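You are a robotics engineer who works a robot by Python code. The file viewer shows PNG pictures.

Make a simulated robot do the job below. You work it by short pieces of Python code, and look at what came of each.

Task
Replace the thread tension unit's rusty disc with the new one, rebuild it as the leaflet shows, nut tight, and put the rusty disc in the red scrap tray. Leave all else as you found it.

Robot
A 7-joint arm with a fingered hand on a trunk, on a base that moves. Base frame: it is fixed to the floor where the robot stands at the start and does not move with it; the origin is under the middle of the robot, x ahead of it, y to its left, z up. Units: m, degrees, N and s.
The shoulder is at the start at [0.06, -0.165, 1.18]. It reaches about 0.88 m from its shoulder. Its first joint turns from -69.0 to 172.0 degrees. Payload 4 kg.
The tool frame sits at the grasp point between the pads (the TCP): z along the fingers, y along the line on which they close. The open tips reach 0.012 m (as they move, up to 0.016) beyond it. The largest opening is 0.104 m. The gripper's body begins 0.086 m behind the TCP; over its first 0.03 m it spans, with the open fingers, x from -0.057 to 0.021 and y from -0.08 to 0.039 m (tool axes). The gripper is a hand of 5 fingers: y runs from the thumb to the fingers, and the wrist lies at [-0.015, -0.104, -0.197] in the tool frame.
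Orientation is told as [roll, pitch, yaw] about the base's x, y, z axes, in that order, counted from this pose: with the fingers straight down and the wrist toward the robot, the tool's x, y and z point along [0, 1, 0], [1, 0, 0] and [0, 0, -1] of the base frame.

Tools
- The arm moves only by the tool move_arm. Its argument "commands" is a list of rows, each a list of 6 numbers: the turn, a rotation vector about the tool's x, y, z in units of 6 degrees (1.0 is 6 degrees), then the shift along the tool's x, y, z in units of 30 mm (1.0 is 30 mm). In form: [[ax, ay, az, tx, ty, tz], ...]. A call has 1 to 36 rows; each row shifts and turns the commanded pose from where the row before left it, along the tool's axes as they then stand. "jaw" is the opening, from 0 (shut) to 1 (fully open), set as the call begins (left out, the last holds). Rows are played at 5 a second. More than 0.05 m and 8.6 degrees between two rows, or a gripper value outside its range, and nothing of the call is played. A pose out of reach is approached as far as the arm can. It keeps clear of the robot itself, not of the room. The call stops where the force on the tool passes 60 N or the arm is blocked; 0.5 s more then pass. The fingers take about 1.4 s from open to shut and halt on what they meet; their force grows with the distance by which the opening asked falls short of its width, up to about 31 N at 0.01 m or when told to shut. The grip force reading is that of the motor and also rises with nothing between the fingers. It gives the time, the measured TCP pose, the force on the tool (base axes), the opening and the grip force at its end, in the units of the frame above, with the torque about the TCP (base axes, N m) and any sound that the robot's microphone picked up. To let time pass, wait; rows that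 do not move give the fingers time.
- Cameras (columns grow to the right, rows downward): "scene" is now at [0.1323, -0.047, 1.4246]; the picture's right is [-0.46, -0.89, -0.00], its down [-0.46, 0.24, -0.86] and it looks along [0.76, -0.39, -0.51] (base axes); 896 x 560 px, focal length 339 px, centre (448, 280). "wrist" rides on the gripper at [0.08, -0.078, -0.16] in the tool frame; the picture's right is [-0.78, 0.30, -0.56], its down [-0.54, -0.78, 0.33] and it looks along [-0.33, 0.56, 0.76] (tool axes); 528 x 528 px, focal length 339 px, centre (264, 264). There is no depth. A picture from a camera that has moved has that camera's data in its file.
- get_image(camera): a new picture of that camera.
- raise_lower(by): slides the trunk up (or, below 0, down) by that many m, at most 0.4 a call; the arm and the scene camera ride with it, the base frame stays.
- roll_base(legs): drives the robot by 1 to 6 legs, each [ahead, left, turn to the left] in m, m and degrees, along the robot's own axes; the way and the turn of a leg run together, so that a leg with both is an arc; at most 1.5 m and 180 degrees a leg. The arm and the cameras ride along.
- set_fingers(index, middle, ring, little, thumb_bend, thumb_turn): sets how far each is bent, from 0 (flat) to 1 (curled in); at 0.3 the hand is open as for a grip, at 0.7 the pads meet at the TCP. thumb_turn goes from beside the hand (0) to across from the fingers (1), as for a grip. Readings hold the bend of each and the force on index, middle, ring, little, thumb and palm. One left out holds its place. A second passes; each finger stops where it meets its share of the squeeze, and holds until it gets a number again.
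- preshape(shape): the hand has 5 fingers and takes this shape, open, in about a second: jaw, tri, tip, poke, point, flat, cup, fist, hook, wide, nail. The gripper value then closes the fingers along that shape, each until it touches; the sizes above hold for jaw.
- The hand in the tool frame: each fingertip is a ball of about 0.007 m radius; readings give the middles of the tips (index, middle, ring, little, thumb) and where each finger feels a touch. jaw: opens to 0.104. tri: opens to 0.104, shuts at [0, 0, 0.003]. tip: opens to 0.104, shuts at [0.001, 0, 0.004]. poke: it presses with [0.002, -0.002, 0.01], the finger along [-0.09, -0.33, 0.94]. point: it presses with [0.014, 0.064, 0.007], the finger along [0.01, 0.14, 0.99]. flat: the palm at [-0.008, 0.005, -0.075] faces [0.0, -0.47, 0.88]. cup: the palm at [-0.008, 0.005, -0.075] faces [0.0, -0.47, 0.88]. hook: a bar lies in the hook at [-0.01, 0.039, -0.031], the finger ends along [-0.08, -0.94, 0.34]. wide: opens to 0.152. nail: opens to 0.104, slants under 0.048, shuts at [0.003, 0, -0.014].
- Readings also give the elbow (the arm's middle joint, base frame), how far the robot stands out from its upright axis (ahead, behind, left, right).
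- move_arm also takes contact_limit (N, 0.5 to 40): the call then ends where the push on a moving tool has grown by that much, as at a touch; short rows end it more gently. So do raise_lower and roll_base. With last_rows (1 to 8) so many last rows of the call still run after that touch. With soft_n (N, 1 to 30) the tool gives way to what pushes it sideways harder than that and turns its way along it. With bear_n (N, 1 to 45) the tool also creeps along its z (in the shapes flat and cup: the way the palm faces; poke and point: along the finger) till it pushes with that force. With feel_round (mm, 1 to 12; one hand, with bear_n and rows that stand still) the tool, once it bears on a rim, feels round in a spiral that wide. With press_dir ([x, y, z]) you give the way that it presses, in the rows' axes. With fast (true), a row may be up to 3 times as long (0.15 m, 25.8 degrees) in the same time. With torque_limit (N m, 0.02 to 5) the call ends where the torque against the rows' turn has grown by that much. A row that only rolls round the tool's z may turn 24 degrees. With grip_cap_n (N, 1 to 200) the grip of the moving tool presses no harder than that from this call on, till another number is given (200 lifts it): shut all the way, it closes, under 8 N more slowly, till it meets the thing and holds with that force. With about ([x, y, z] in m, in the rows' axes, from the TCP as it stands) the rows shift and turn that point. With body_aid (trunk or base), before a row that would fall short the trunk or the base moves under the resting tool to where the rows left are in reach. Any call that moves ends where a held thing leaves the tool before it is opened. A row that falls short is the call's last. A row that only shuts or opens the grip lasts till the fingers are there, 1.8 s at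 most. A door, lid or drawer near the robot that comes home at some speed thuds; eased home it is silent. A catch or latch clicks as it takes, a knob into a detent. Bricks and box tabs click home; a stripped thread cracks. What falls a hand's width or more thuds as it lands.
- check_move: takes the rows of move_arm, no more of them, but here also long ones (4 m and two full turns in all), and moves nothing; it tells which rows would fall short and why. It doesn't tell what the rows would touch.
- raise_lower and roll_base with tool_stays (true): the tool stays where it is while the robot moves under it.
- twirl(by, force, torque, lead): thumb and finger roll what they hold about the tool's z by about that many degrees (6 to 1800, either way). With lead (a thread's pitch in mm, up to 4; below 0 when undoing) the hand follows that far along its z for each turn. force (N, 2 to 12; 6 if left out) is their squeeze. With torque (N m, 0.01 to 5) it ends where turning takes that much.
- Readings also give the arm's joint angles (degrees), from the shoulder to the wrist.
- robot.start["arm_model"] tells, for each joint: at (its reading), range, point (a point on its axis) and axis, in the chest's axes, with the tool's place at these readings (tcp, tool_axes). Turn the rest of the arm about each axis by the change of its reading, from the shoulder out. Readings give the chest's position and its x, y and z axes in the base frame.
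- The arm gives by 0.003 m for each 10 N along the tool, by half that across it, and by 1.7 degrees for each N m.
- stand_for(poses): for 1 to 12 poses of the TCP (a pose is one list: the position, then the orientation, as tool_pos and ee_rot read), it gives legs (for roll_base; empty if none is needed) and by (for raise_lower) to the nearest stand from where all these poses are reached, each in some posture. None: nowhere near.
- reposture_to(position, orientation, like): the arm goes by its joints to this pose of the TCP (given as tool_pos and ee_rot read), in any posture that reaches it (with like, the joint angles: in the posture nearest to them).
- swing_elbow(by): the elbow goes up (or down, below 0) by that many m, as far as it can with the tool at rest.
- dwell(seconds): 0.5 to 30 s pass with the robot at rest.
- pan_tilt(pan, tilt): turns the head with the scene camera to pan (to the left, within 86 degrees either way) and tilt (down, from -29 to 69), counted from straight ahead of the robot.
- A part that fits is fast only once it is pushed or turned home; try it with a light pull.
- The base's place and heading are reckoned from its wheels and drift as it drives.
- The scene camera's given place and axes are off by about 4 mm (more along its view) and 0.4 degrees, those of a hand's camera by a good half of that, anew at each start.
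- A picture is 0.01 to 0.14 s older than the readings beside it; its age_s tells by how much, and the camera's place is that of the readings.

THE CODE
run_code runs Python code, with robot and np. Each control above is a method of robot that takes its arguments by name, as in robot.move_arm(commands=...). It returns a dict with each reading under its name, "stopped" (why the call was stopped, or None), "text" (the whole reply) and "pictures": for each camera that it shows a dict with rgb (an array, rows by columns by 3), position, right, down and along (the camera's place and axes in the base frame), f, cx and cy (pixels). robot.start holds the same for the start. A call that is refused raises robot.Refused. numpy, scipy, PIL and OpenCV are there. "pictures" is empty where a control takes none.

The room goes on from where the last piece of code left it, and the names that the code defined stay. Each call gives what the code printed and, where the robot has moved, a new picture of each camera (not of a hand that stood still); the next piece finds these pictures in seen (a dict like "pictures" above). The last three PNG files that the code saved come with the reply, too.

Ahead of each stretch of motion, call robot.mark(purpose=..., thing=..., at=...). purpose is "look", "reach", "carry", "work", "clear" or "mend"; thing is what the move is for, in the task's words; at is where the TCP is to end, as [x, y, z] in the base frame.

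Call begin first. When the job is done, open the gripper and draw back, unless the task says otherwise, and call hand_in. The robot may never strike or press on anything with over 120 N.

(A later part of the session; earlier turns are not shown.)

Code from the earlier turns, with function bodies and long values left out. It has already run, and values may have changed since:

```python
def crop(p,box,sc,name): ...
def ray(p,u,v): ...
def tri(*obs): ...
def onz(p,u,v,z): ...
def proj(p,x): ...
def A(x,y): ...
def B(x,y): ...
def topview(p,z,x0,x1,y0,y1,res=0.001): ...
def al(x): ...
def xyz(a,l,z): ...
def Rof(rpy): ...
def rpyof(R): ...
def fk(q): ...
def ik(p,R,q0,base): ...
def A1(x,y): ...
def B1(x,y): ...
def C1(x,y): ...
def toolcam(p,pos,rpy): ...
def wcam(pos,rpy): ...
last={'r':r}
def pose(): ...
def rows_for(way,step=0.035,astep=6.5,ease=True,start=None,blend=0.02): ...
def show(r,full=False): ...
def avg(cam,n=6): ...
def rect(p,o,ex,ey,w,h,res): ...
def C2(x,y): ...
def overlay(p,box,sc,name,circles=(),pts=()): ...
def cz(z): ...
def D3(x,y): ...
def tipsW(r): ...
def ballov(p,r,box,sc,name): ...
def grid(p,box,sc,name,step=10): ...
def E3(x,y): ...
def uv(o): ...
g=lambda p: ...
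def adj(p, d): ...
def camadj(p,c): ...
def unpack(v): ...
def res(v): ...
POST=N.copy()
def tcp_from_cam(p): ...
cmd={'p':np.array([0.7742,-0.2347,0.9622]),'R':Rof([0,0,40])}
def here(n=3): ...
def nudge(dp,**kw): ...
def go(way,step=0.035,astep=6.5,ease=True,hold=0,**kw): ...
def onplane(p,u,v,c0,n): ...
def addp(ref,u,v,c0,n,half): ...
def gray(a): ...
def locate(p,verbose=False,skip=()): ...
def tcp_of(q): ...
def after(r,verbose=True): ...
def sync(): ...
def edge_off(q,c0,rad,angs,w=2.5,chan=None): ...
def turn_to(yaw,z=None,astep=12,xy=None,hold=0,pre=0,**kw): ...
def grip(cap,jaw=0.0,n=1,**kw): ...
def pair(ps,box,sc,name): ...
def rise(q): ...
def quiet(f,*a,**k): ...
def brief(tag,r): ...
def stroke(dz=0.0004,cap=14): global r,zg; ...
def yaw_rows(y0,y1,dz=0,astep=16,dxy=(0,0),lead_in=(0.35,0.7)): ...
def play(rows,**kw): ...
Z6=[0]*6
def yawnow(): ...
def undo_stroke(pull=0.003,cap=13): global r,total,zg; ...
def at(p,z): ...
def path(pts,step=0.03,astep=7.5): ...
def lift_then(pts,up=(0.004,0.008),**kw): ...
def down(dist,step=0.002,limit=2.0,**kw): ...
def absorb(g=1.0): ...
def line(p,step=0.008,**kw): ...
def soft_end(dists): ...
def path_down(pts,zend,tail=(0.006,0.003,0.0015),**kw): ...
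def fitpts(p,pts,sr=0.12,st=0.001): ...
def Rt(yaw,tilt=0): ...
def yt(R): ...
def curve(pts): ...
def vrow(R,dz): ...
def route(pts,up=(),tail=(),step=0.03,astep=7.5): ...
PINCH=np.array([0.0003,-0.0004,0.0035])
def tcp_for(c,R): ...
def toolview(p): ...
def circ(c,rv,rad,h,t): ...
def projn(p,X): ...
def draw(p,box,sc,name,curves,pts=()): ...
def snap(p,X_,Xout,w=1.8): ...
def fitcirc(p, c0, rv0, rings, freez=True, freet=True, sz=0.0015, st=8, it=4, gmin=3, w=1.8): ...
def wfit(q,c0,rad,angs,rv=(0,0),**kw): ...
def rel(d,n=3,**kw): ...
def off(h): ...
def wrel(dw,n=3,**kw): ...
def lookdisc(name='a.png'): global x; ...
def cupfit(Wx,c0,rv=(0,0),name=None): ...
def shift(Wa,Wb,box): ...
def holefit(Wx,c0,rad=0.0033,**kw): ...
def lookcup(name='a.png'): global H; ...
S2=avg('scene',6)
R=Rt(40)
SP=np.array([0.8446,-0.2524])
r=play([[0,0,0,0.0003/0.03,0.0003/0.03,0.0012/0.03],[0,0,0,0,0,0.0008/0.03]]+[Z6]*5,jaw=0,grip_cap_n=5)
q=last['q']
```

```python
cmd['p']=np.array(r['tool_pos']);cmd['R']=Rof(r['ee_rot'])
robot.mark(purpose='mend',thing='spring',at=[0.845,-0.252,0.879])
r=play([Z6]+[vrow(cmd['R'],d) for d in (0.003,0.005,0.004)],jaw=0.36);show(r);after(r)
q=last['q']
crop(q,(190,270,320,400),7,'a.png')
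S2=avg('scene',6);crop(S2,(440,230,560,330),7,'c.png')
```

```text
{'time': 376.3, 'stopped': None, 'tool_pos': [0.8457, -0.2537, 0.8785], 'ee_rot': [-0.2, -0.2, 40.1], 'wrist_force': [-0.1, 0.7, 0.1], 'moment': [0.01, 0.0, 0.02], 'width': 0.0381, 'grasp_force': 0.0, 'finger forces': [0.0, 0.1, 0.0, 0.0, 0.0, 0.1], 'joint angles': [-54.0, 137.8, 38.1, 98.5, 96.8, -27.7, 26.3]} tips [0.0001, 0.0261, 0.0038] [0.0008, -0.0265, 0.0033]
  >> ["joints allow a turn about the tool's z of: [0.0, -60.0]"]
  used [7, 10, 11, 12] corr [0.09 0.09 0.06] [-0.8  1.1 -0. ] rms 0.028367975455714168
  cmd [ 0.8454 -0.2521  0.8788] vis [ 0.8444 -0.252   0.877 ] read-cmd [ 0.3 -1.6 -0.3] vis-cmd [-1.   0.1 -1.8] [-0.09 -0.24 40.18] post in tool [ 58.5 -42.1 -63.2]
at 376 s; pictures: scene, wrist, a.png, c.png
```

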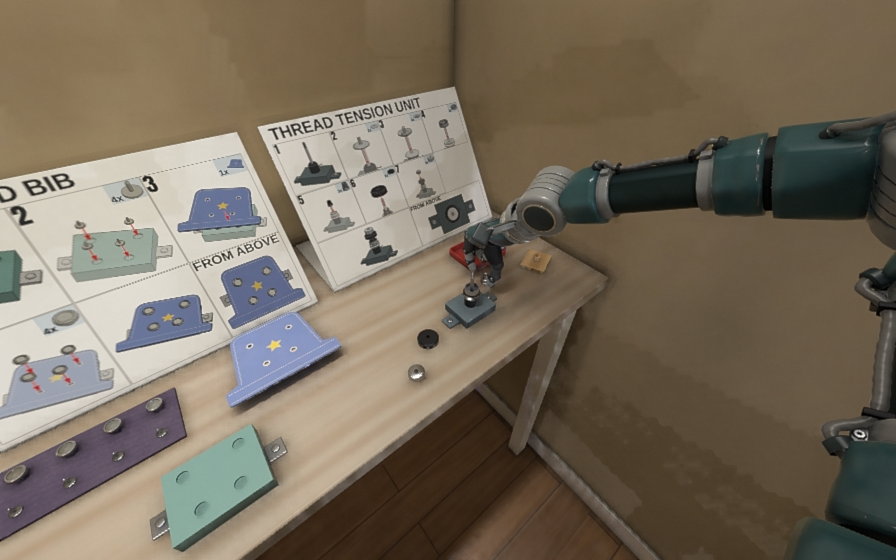

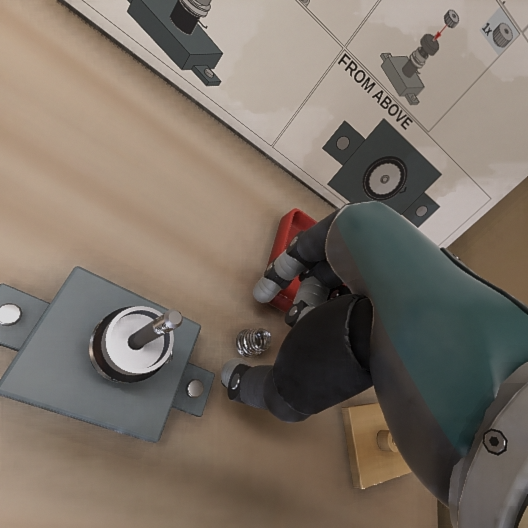

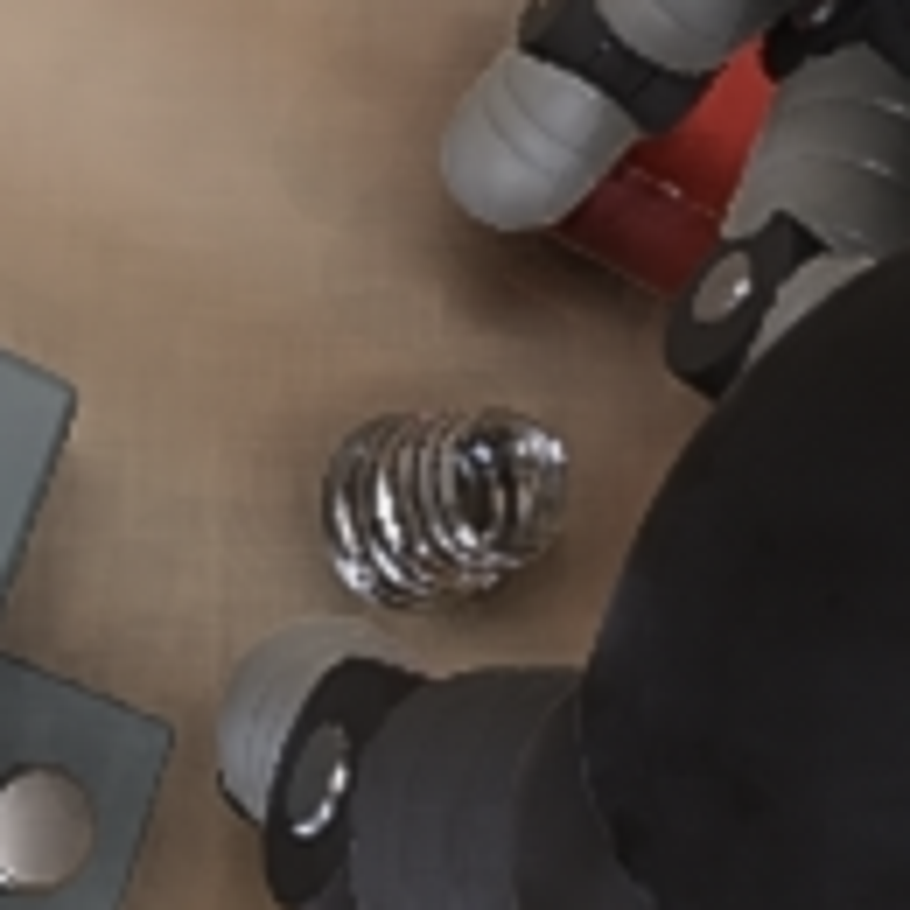

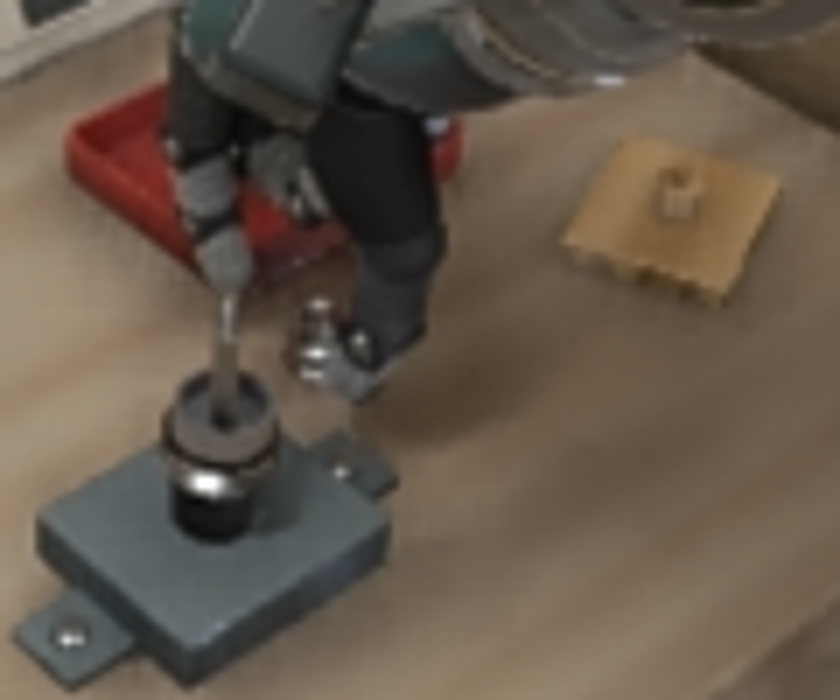

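```python
q=last['q']
print(onz(q,248.6,342.9,0.851),onz(q,262.1,339.3,0.867))
b=onz(q,248.6,342.9,0.851);t=onz(q,262.1,339.3,0.867);SP=((b+t)/2)[:2]
overlay(q,(190,270,320,400),7,'b.png',[(at(SP,0.851),0.0088),(at(SP,0.867),0.006)])
Rw=Rt(40)
tgt=at(SP,0.897)+Rw@np.array([0.002,0,0])
absorb(0.5)
robot.mark(purpose='mend',thing='spring',at=[float(x) for x in tgt])
r=play(route([(tgt,40,0)],up=(0.003,),step=0.008));show(r)
r=show(robot.preshape(shape='tri'));print(r['fingertips'],r['bend']);after(r)
```

```text
[ 0.8518 -0.2602  0.851 ] [ 0.8513 -0.2605  0.867 ]
{'time': 377.8, 'stopped': None, 'tool_pos': [0.8504, -0.2587, 0.8973], 'ee_rot': [-0.2, -0.2, 40.1], 'wrist_force': [0.1, -0.6, -0.1], 'moment': [0.02, 0.0, 0.0], 'width': 0.0378, 'grasp_force': 0.0, 'finger forces': [0.0, 0.0, 0.0, 0.0, 0.1, 0.1], 'joint angles': [-52.9, 136.4, 39.8, 97.3, 100.6, -30.6, 21.7]} tips [0.0001, 0.0261, 0.0038] [0.0008, -0.0265, 0.0033]
  >> ["joints allow a turn about the tool's z of: [70.0, -70.0]"]
{'time': 378.7, 'stopped': None, 'tool_pos': [0.8503, -0.2585, 0.8972], 'ee_rot': [-0.1, -0.2, 40.1], 'wrist_force': [-0.1, -0.1, 0.1], 'moment': [0.0, 0.02, 0.01], 'width': 0.1018, 'grasp_force': 0.0, 'finger forces': [0.1, 0.1, 0.1, 0.1, 0.1, 0.0], 'joint angles': [-52.9, 136.4, 39.8, 97.3, 100.6, -30.6, 21.7]} tips [0.0078, 0.0569, 0.0028] [-0.0002, -0.0588, 0.0023]
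[[0.0078, 0.0569, 0.0028], [-0.01, 0.0553, 0.0052], [-0.0246, -0.0067, -0.0556], [-0.0356, -0.0081, -0.0623], [-0.0002, -0.0588, 0.0023]] [0.31, 0.33, 0.95, 0.96, 0.3, 0.97]
  used [6, 7, 10, 11, 12, 13, 14] corr [ 0.05  0.1  -0.05] [-0.3 -0.8  0.6] rms 0.11575194957020347
  cmd [ 0.8502 -0.2588  0.897 ] vis [ 0.8491 -0.2582  0.8968] read-cmd [0.1 0.3 0.2] vis-cmd [-1.1  0.7 -0.2] [-0.04 -0.11 40.14] post in tool [ 66.3 -42.  -43.2]
at 379 s; pictures: scene, wrist, b.png
```

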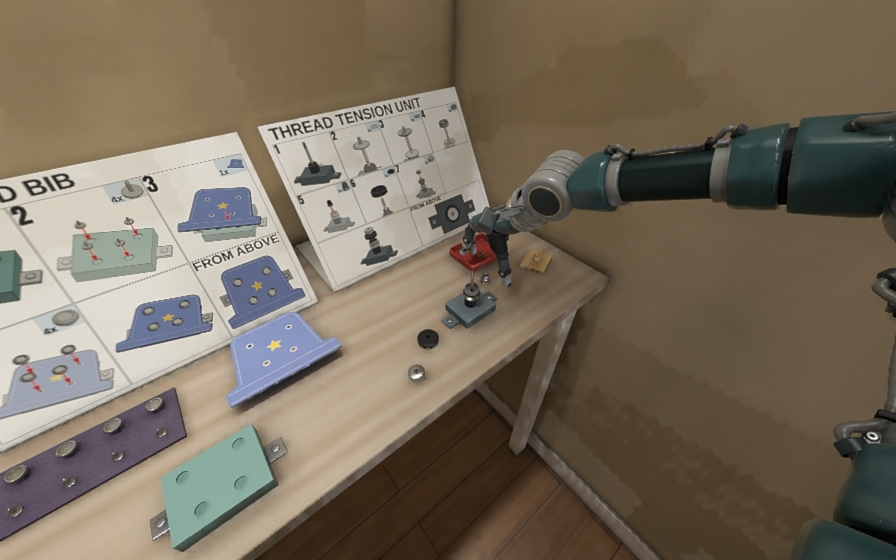

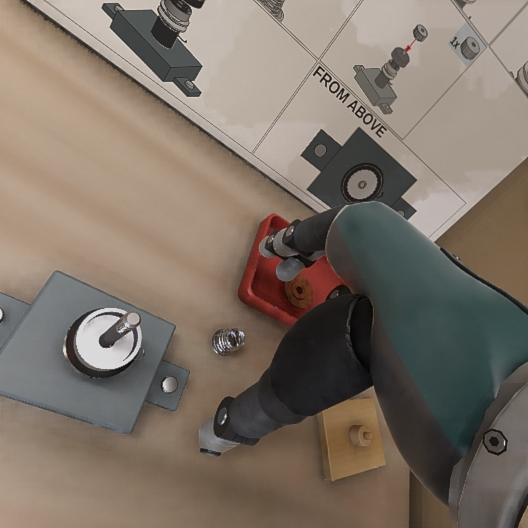

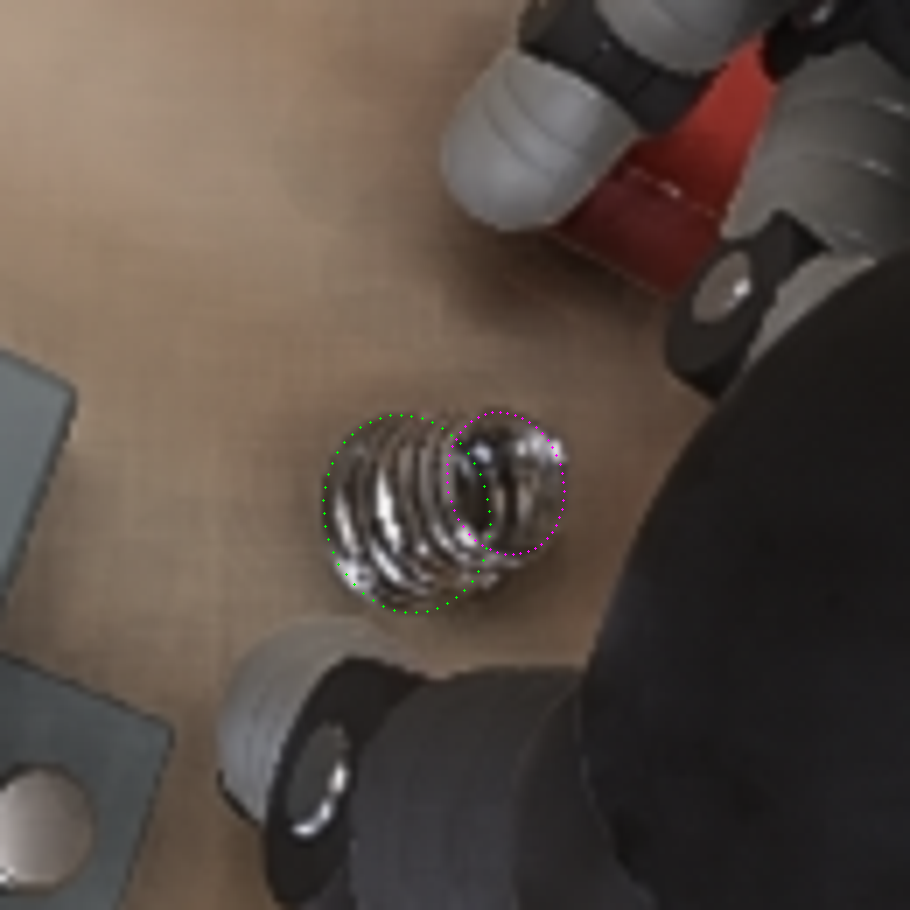

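```python
q=last['q']
print(onz(q,223.5,343,0.851),onz(q,234,339.5,0.867),SP)
tgt=at(SP,0.8655)-Rw@np.array([-0.001,0.001,0])
E=[Rw.T@(onz(q,*u,0.860)-tgt)*1000 for u in [(240,290),(255,306),(290,325)]];print(np.round(E,1))
if min(e[1] for e in E)>33:
    robot.mark(purpose='reach',thing='spring',at=[float(x) for x in tgt])
    absorb(0.6)
    d=tgt-cmd['p']
    rows=[Z6]+[[0,0,0]+[float(x) for x in cmd['R'].T@np.array([d[0]*a,d[1]*a,d[2]*b])/0.03] for a,b in zip((0.2,0.3,0.3,0.2,0,0,0,0),(0.05,0.1,0.15,0.2,0.2,0.15,0.1,0.05))]
    r=play(rows,jaw=0.27,contact_limit=3);show(r);print(r['fingertips']);after(r)
    q=last['q']
    overlay(q,(190,270,320,400),7,'a.png',[(at(SP,0.851),0.0088),(at(SP,0.867),0.006)],[last['p']+last['R']@np.array(t) for t in np.array(r['fingertips'])[[0,1,4]]])
    print('spring in tool',last['R'].T@(at(SP,0.861)-last['p'])*1000)
```

```text
[ 0.8508 -0.2608  0.851 ] [ 0.8498 -0.2607  0.867 ] [ 0.8515 -0.2604]
[[  6.2  36.1   5.5]
 [ -9.   31.8   5.5]
 [-41.3  34.    5.5]]
at 379 s; pictures: none, as the robot has not moved
```

```python
SP=np.array([0.8512,-0.2605])
tgt=at(SP,0.8655)-Rw@np.array([-0.001,0.001,0])
robot.mark(purpose='reach',thing='spring',at=[float(x) for x in tgt])
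absorb(0.6)
d=tgt-cmd['p']
rows=[Z6]+[[0,0,0]+[float(x) for x in cmd['R'].T@np.array([d[0]*a,d[1]*a,d[2]*b])/0.03] for a,b in zip((0.2,0.3,0.3,0.2,0,0,0,0),(0.05,0.1,0.15,0.2,0.2,0.15,0.1,0.05))]
r=play(rows,jaw=0.25,contact_limit=3);show(r);print(r['fingertips']);after(r)
q=last['q']
overlay(q,(190,270,320,400),7,'a.png',[(at(SP,0.851),0.0088),(at(SP,0.867),0.006)],[last['p']+last['R']@np.array(t) for t in np.array(r['fingertips'])[[0,1,4]]])
print('spring in tool',last['R'].T@(at(SP,0.861)-last['p'])*1000)
```

```text
{'time': 382.7, 'stopped': "stopped in row 9: the force on the tool changed by as much as was asked; the commanded pose now lies on the row's line, as far along as the tool got", 'tool_pos': [0.8501, -0.2591, 0.8696], 'ee_rot': [-0.1, -0.4, 40.1], 'wrist_force': [0.2, 0.5, 1.5], 'moment': [0.03, -0.04, 0.01], 'width': 0.0268, 'grasp_force': 0.2, 'finger forces': [0.1, 1.7, 0.0, 0.0, 0.0, 0.0], 'joint angles': [-55.2, 137.0, 37.8, 97.6, 96.8, -26.8, 24.8]} tips [0.008, 0.0202, 0.0035] [0.0002, -0.021, 0.0026]
  >> ['touch: [-, [-0.0082, 0.0343, 0.0016], -, -, -]', "joints allow a turn about the tool's z of: [0.0, 0.0]", "stopped in row 9: the force on the tool changed by as much as was asked; the commanded pose now lies on the row's line, as far along as the tool got"]
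[[0.008, 0.0202, 0.0035], [-0.0093, 0.02, 0.0043], [-0.0246, -0.0067, -0.0556], [-0.0356, -0.0081, -0.0623], [0.0002, -0.021, 0.0026]]
  used [7, 10, 11, 12] corr [ 0.1   0.08 -0.03] [-0.9 -0.1  0.3] rms 0.05017139620023098
  cmd [ 0.8498 -0.2604  0.8655] vis [ 0.8491 -0.2593  0.8687] read-cmd [0.3 1.3 4.1] vis-cmd [-0.7  1.   3.2] [-0.1  -0.35 40.14] post in tool [ 67.1 -40.8 -71.6]
spring in tool [-2.2483  0.8214  7.7133]
at 383 s; pictures: scene, wrist, a.png
```

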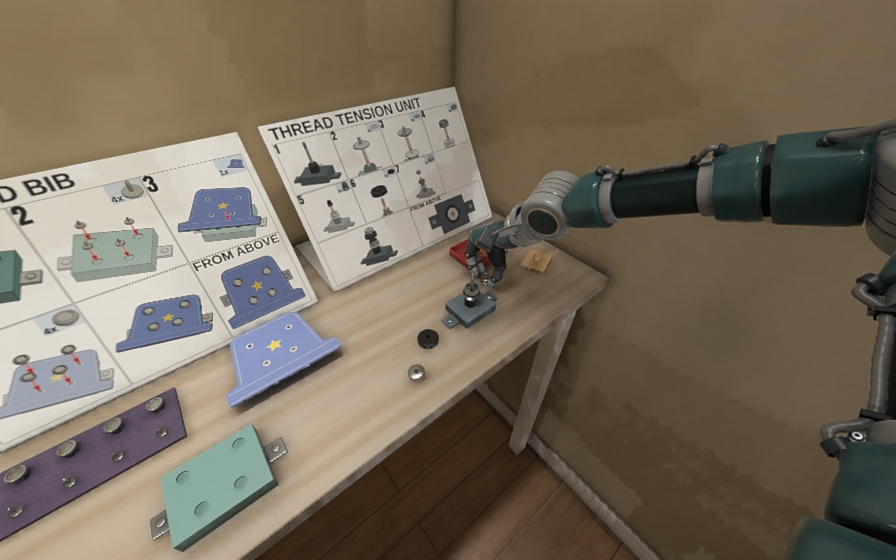

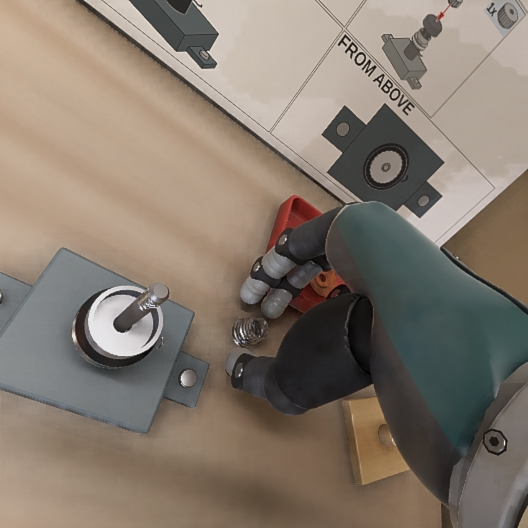

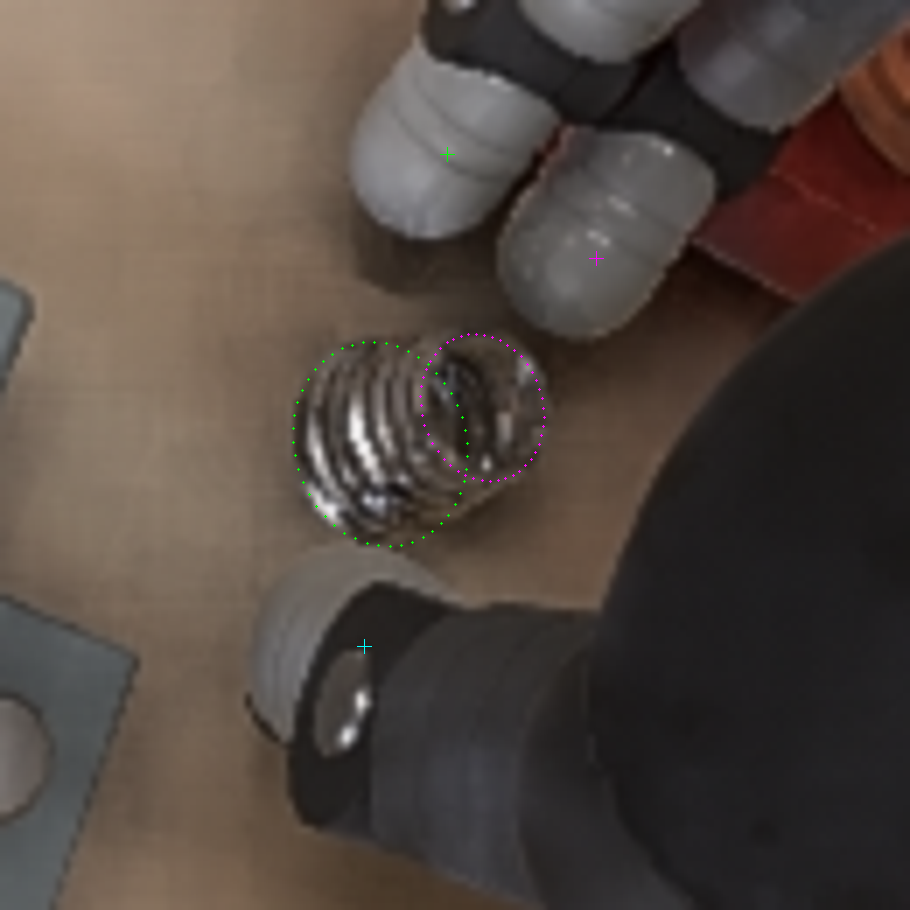

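```python
cmd['p'][2]=0.869
r=play([[0,0,0,-0.0012/0.03,-0.0003/0.03,0],[0,0,0,0,0,0.0008/0.03],[0,0,0,0,0,0.0014/0.03],[0,0,0,0,0,0.001/0.03]],jaw=0.16,grip_cap_n=3,contact_limit=2.5);show(r);print(r['fingertips']);after(r)
q=last['q']
overlay(q,(190,270,320,400),7,'a.png',[(at(SP,0.851),0.0088),(at(SP,0.867),0.006)],[last['p']+last['R']@np.array(t) for t in np.array(r['fingertips'])[[0,1,4]]])
print('spring in tool',last['R'].T@(at(SP,0.861)-last['p'])*1000)
```

```text
{'time': 383.9, 'stopped': None, 'tool_pos': [0.8518, -0.2626, 0.8658], 'ee_rot': [0.0, -0.2, 40.2], 'wrist_force': [-0.4, 0.1, -0.3], 'moment': [-0.04, -0.04, -0.03], 'width': 0.0171, 'grasp_force': 0.0, 'finger forces': [0.1, 0.1, 0.0, 0.0, 0.0, 0.0], 'joint angles': [-55.7, 136.9, 37.8, 97.3, 97.0, -26.6, 24.2]} tips [0.0074, 0.0165, 0.0039] [-0.0001, -0.0161, 0.0035]
  >> ["joints allow a turn about the tool's z of: [0.0, 0.0]"]
[[0.0074, 0.0165, 0.0039], [-0.0087, 0.015, 0.0041], [-0.0248, -0.0069, -0.055], [-0.0356, -0.0081, -0.0623], [-0.0001, -0.0161, 0.0035]]
  used [7, 10, 11, 12] corr [0.11 0.05 0.  ] [-0.   0.7  0.2] rms 0.046245911387293365
  cmd [ 0.8503 -0.2615  0.8658] vis [ 0.8505 -0.2619  0.8648] read-cmd [ 1.5 -1.1  0. ] vis-cmd [ 0.2 -0.4 -1. ] [ 0.01 -0.22 40.26] post in tool [ 70.2 -40.3 -75.2]
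spring in tool [0.6226 1.4043 3.8522]
at 384 s; pictures: scene, wrist, a.png
```

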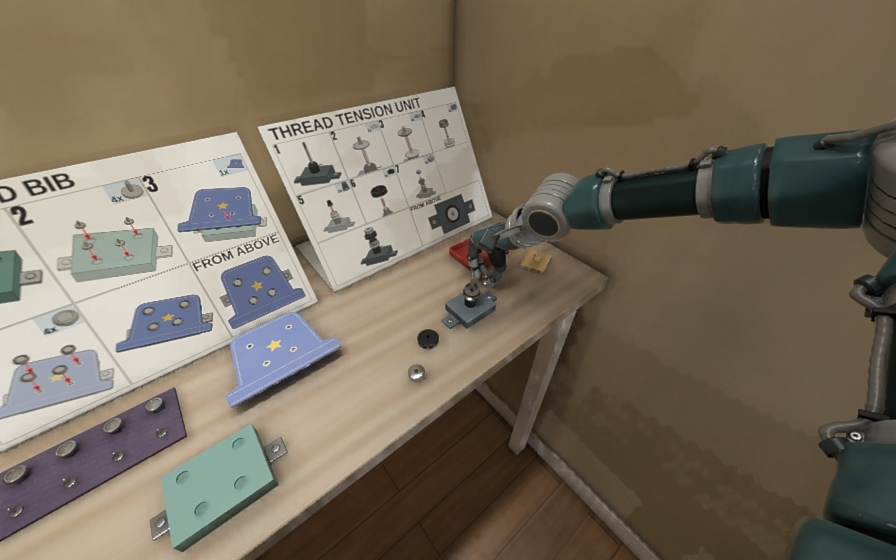

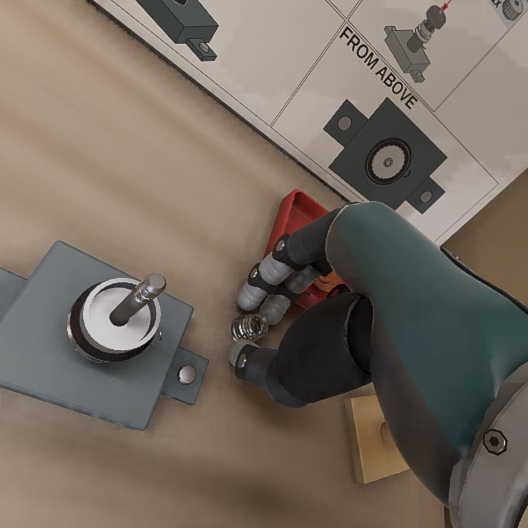

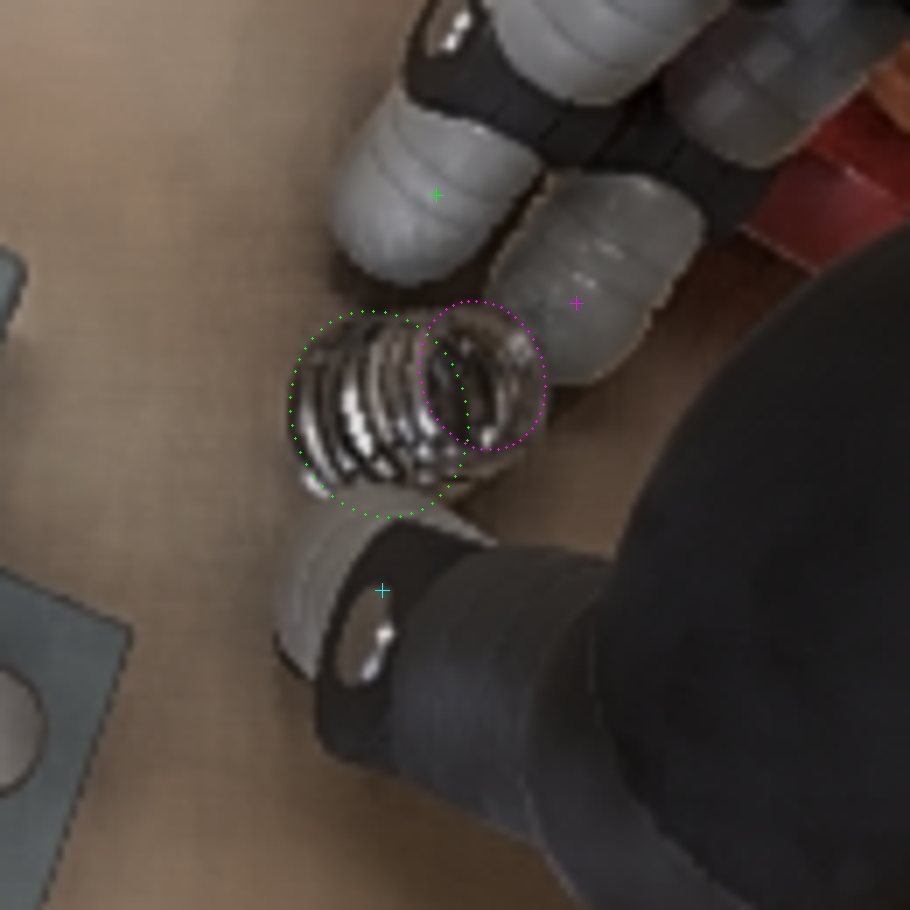

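```python
r=play([Z6]*4,jaw=0,grip_cap_n=3);show(r);print(r['fingertips']);after(r)
q=last['q'];Wg=last['W']
overlay(q,(190,270,320,400),7,'a.png',[(at(SP,0.851),0.0088),(at(SP,0.867),0.006)],[last['p']+last['R']@np.array(t) for t in np.array(r['fingertips'])[[0,1,4]]])
```

```text
{'time': 385.4, 'stopped': None, 'tool_pos': [0.8518, -0.2625, 0.866], 'ee_rot': [0.0, -0.2, 40.2], 'wrist_force': [0.0, -0.1, 0.1], 'moment': [-0.06, 0.04, -0.01], 'width': 0.0064, 'grasp_force': 2.9, 'finger forces': [1.9, 2.8, 0.1, 0.1, 3.7, 0.0], 'joint angles': [-55.6, 136.9, 37.8, 97.3, 97.0, -26.6, 24.2]} tips [0.009, 0.009, 0.0036] [-0.0002, -0.0115, 0.0035]
  >> ['mean force: [0.03, -0.02, 0.44]', 'touch: [[0.0043, 0.0068, 0.0053], [-0.0058, 0.0071, 0.0056], -, -, [-0.0014, -0.0071, 0.005]]', "joints allow a turn about the tool's z of: [0.0, 0.0]"]
[[0.009, 0.009, 0.0036], [-0.0075, 0.0121, 0.0041], [-0.0252, -0.0059, -0.0597], [-0.0359, -0.0063, -0.0667], [-0.0002, -0.0115, 0.0035]]
  used [7, 10, 11, 12] corr [0.12 0.06 0.01] [-0.1  0.8  0.1] rms 0.03867077524879937
  cmd [ 0.8503 -0.2615  0.8658] vis [ 0.8505 -0.2617  0.8651] read-cmd [ 1.5 -1.   0.2] vis-cmd [ 0.2 -0.2 -0.7] [ 0.01 -0.22 40.27] post in tool [ 70.  -40.3 -75. ]
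at 385 s; pictures: scene, wrist, a.png
```

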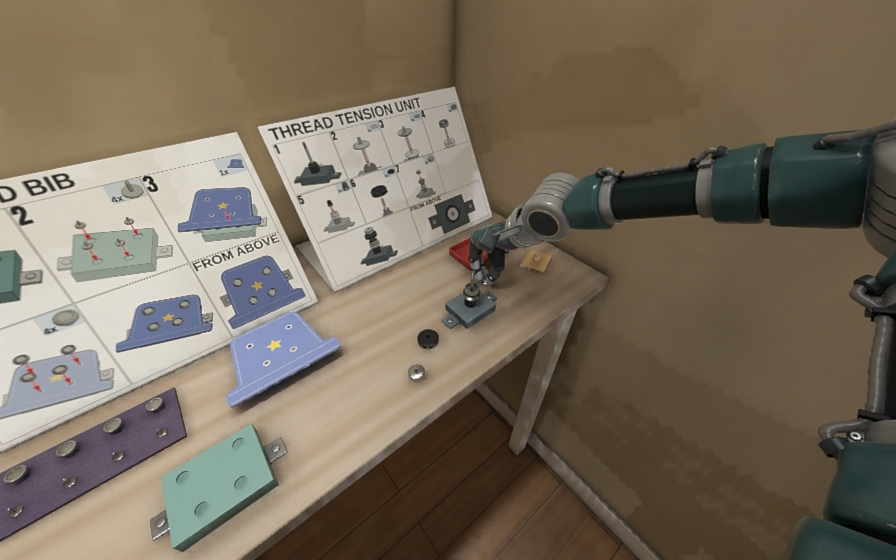

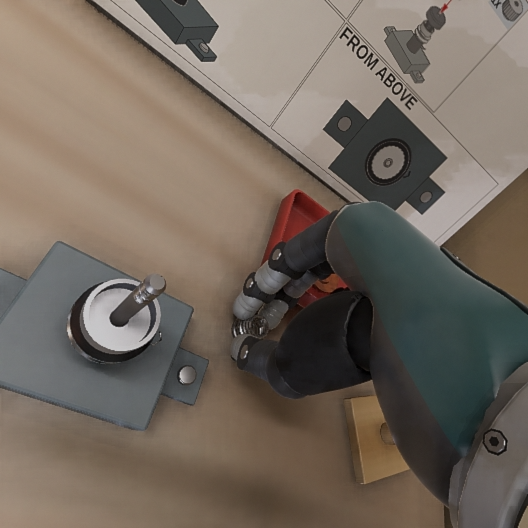

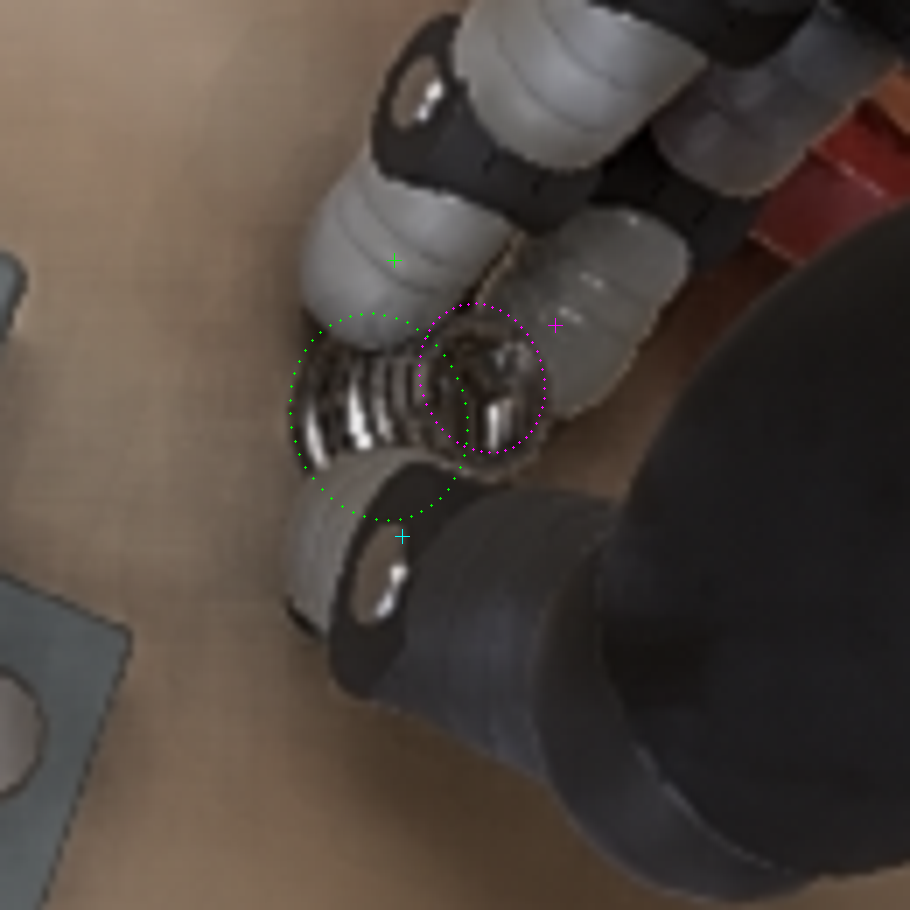

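```python
Hs=np.array([-0.0009,0.0009,0.0])
tgt=at(POST,0.961)-Rw@Hs
robot.mark(purpose='carry',thing='spring',at=[0.7742,-0.2345,0.916])
p0=cmd['p'].copy()
r=play(route([(at(p0[:2]*0.85+tgt[:2]*0.15,0.945),40,0),(at(p0[:2]*0.4+tgt[:2]*0.6,0.972),40,0),(tgt,40,0)],up=(0.003,0.007,0.012),tail=(0.004,0.002),step=0.02));show(r);after(r)
q=last['q'];tv=toolview(last['W'])
pair([Wg,last['W']],(205,285,295,375),7,'a.png')
overlay(tv,(190,270,320,400),7,'b.png',[(Hs+[0,0,0.014],0.0088),(Hs+[0,0,-0.002],0.006)],[last['R'].T@(POST-last['p'])])
e=off(Hs+[0,0,0.015])
```

```text
{'time': 388.4, 'stopped': None, 'tool_pos': [0.7729, -0.2342, 0.9612], 'ee_rot': [0.2, 0.0, 40.2], 'wrist_force': [0.4, 0.9, -0.1], 'moment': [0.03, 0.01, 0.01], 'width': 0.0064, 'grasp_force': 2.9, 'finger forces': [1.9, 3.4, 0.1, 0.0, 4.0, 0.0], 'joint angles': [-39.2, 136.2, 39.0, 111.6, 98.1, -36.5, 34.9]} tips [0.009, 0.009, 0.0036] [0.0001, -0.0133, 0.0031]
  >> ['touch: [[0.0042, 0.0067, 0.0052], [-0.0058, 0.0074, 0.0045], -, -, [-0.0011, -0.0068, 0.0046]]', "joints allow a turn about the tool's z of: [80.0, -100.0]"]
  used [0, 1, 2, 3, 4, 5, 6, 7, 8, 9, 10, 11, 12, 13, 14, 15, 16, 17, 18, 19] corr [0.05 0.04 0.01] [ 0.7 -0.7  0.1] rms 0.04528543680719504
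  cmd [ 0.773  -0.2344  0.961 ] vis [ 0.773  -0.2342  0.9601] read-cmd [-0.1  0.2  0.2] vis-cmd [ 0.   0.3 -0.9] [ 0.19  0.08 40.16] post in tool [-1.1  0.7 20.2]
  hole - post tip (mm) [-0.    0.3   5.17]
at 388 s; pictures: scene, wrist, a.png, b.png
```

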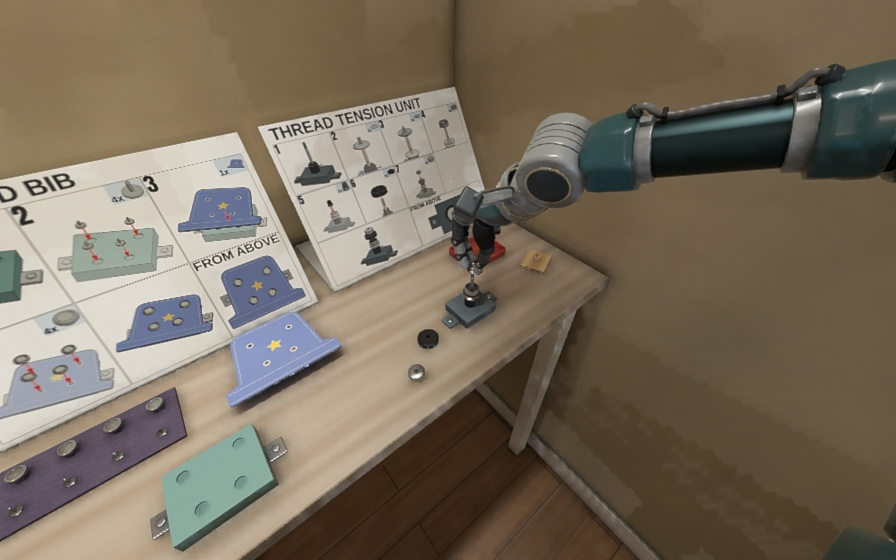

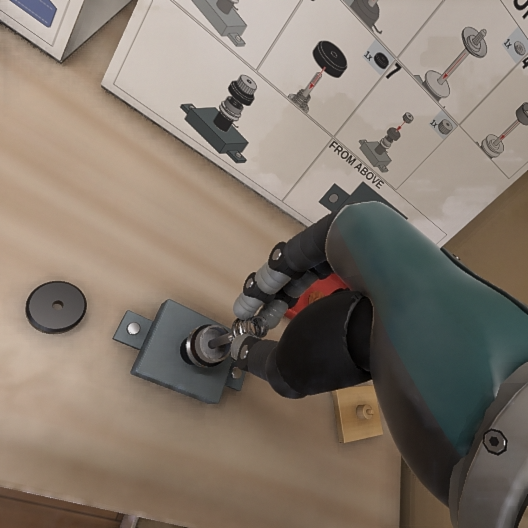

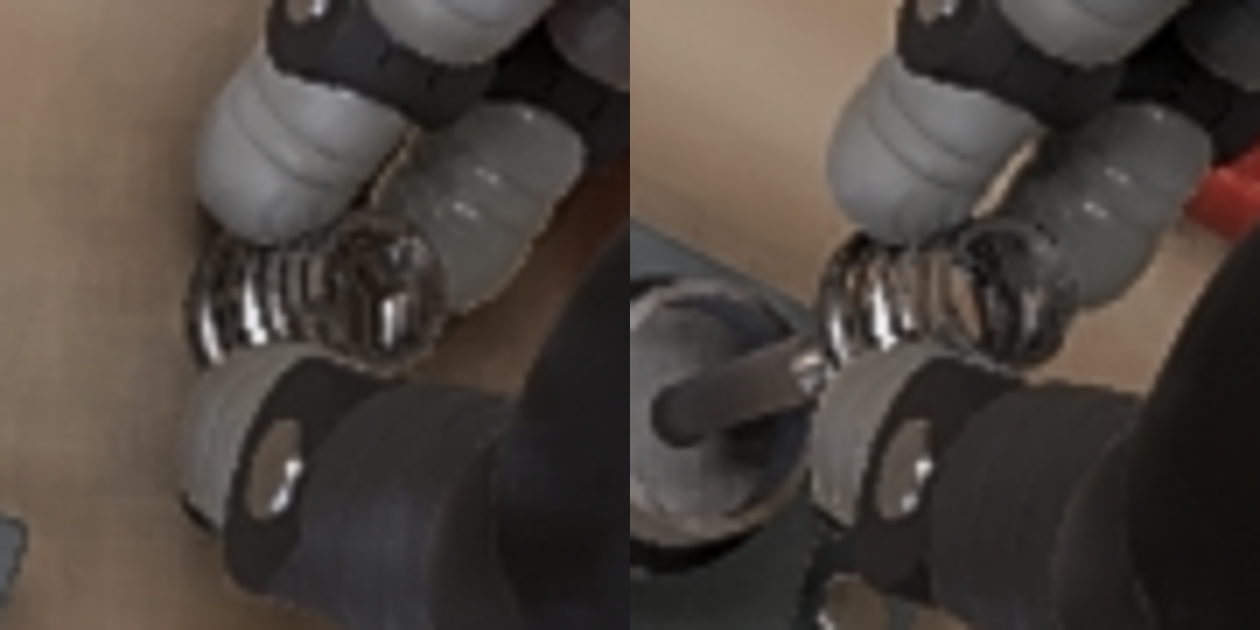

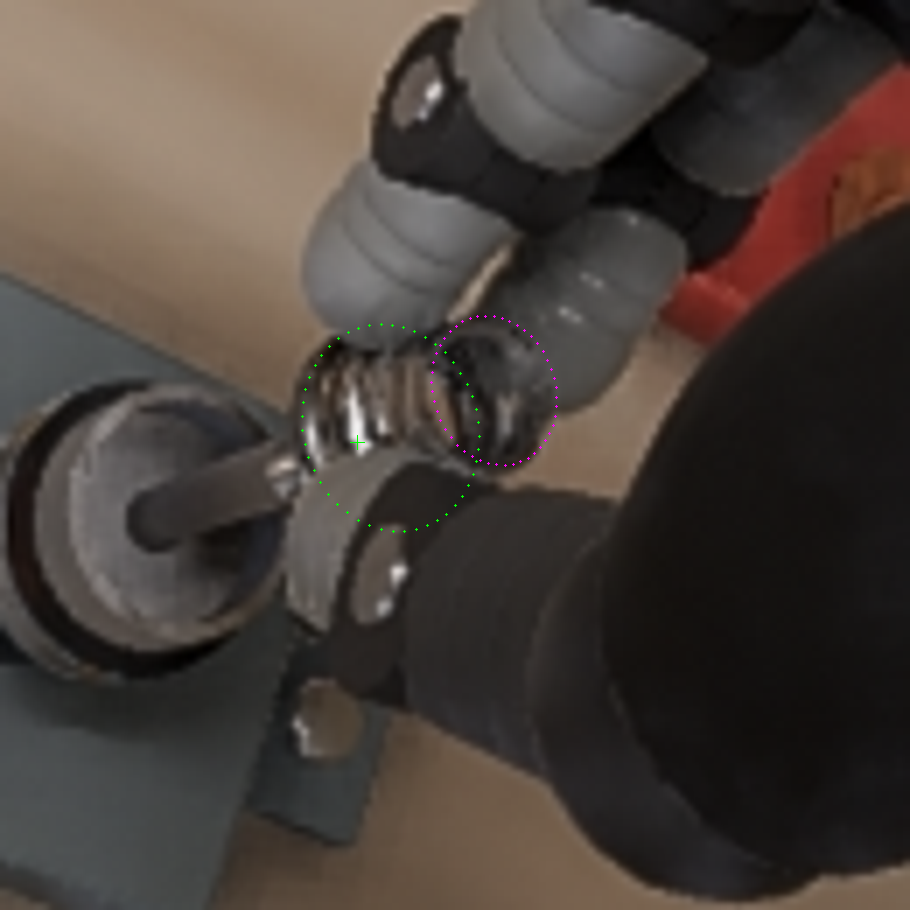

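```python
p0=cmd['p'].copy()
r=play([vrow(cmd['R'],-d) for d in [0.002,0.003]+[0.004]*8+[0.003,0.002,0.001]],contact_limit=1.8);show(r);after(r)
if r['stopped']: cmd['p'][2]=(last['p'][2]+r['tool_pos'][2])/2
q=last['q']
overlay(q,(190,270,320,400),7,'b.png',[(at(POST,0.9055),0.013),(last['p']+last['R']@(Hs+[0,0,-0.002]),0.006)],[POST])
e=off(Hs+[0,0,0.015])
S2=avg('scene',6);crop(S2,(440,250,510,320),10,'c.png')
```

```text
{'time': 391.2, 'stopped': None, 'tool_pos': [0.7737, -0.2336, 0.919], 'ee_rot': [0.2, -0.1, 40.2], 'wrist_force': [-0.5, 0.3, 1.6], 'moment': [-0.01, 0.0, -0.01], 'width': 0.0064, 'grasp_force': 3.1, 'finger forces': [2.7, 3.5, 0.0, 0.0, 4.0, 0.0], 'joint angles': [-42.6, 137.2, 35.8, 113.0, 89.8, -31.3, 41.5]} tips [0.009, 0.009, 0.0036] [0.0001, -0.0133, 0.0031]
  >> ['touch: [[0.0039, 0.0082, 0.007], [-0.0058, 0.0068, 0.0051], -, -, [-0.0007, -0.0073, 0.0045]]', "joints allow a turn about the tool's z of: [70.0, -100.0]"]
  used [0, 1, 2, 3, 4, 5, 6, 7, 9, 10, 11, 12, 13, 14, 16, 18] corr [0.01 0.02 0.04] [0.  0.5 0.3] rms 0.04653906426001934
  cmd [ 0.773  -0.2344  0.918 ] vis [ 0.7731 -0.2344  0.9186] read-cmd [0.7 0.8 1. ] vis-cmd [ 0.2 -0.   0.6] [ 0.21  0.09 40.21] post in tool [ -0.7   0.7 -21.3]
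  hole - post tip (mm) [  0.13   0.02 -36.34]
at 391 s; pictures: scene, wrist, b.png, c.png
```

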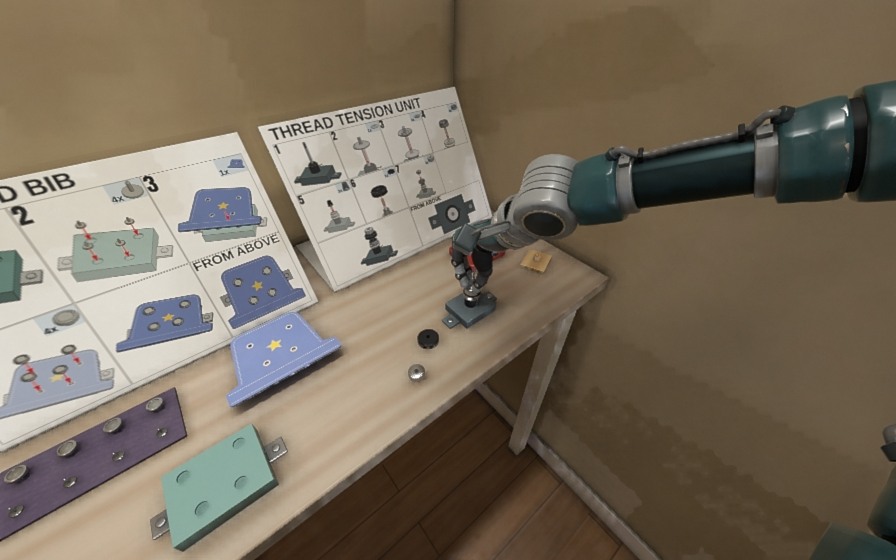

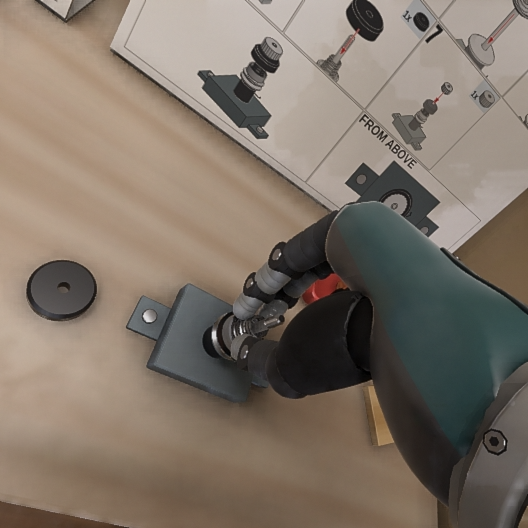

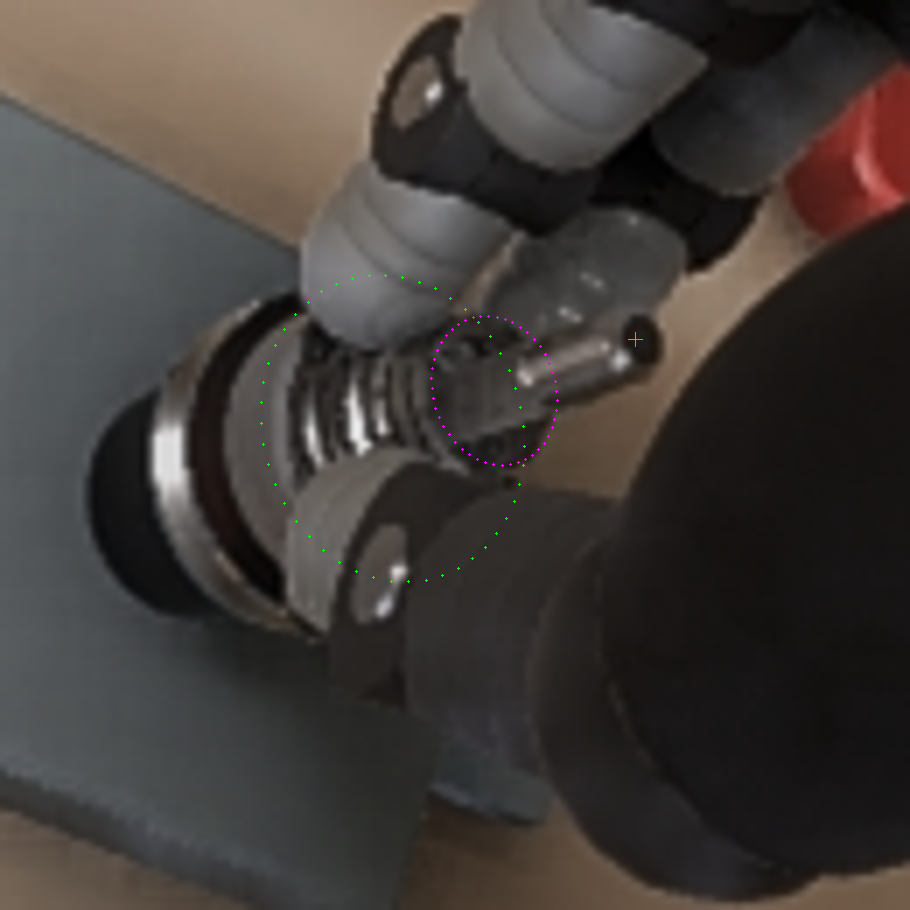

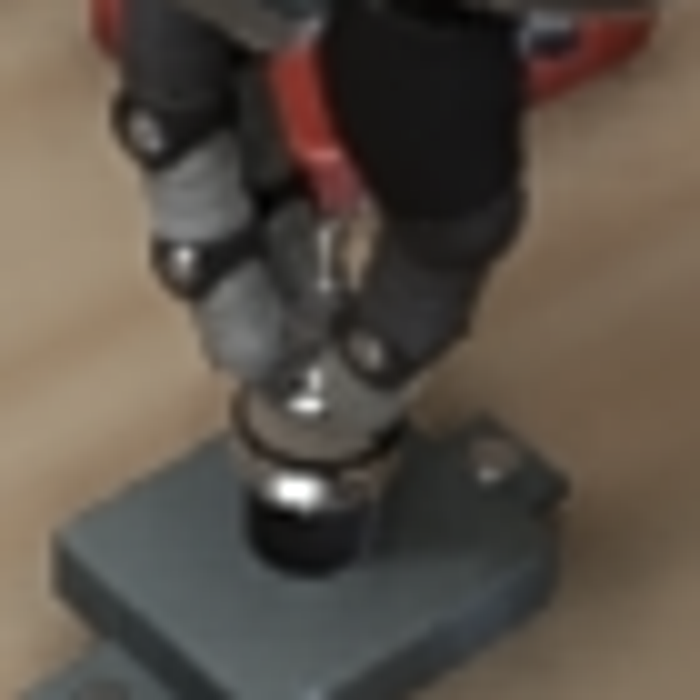

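```python
robot.mark(purpose='clear',thing='spring',at=[0.773,-0.2344,0.926])
r=play([Z6,Z6,vrow(cmd['R'],0.002),vrow(cmd['R'],0.006)],jaw=0.46);show(r);print(r['fingertips']);after(r)
q=last['q'];Wspr2=last['W']
crop(q,(185,290,295,390),9,'a.png')
overlay(q,(185,290,295,390),9,'b.png',[(at(POST,0.9055),0.013),(at(POST,0.916),0.006),(at(POST,0.898),0.009)],[POST])
S2=avg('scene',6);crop(S2,(440,250,510,320),10,'c.png')
```

```text
{'time': 393.7, 'stopped': None, 'tool_pos': [0.7739, -0.2346, 0.9266], 'ee_rot': [0.2, 0.0, 40.2], 'wrist_force': [-0.4, -1.1, 0.1], 'moment': [0.01, -0.03, -0.01], 'width': 0.048, 'grasp_force': 0.0, 'finger forces': [0.1, 0.1, 0.0, 0.0, 0.0, 0.0], 'joint angles': [-41.9, 137.1, 36.3, 112.8, 91.4, -32.2, 40.2]} tips [0.0091, 0.0309, 0.0039] [0.0004, -0.0316, 0.0034]
  >> ["joints allow a turn about the tool's z of: [70.0, -100.0]"]
[[0.0091, 0.0309, 0.0039], [-0.0077, 0.0306, 0.0042], [-0.0244, -0.0076, -0.0563], [-0.0376, -0.0088, -0.0628], [0.0004, -0.0316, 0.0034]]
  used [0, 1, 2, 3, 4, 5, 6, 7, 8, 9, 10, 11, 12, 13, 14, 15, 16, 18] corr [-0.02  0.02  0.07] [ 0.4  0.8 -0.2] rms 0.08803100887903409
  cmd [ 0.773  -0.2344  0.926 ] vis [ 0.7728 -0.2343  0.9248] read-cmd [ 0.9 -0.2  0.6] vis-cmd [-0.2  0.2 -1.2] [ 0.21  0.04 40.19] post in tool [ -1.1   0.9 -15.1]
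at 394 s; pictures: scene, wrist, a.png, b.png, c.png
```

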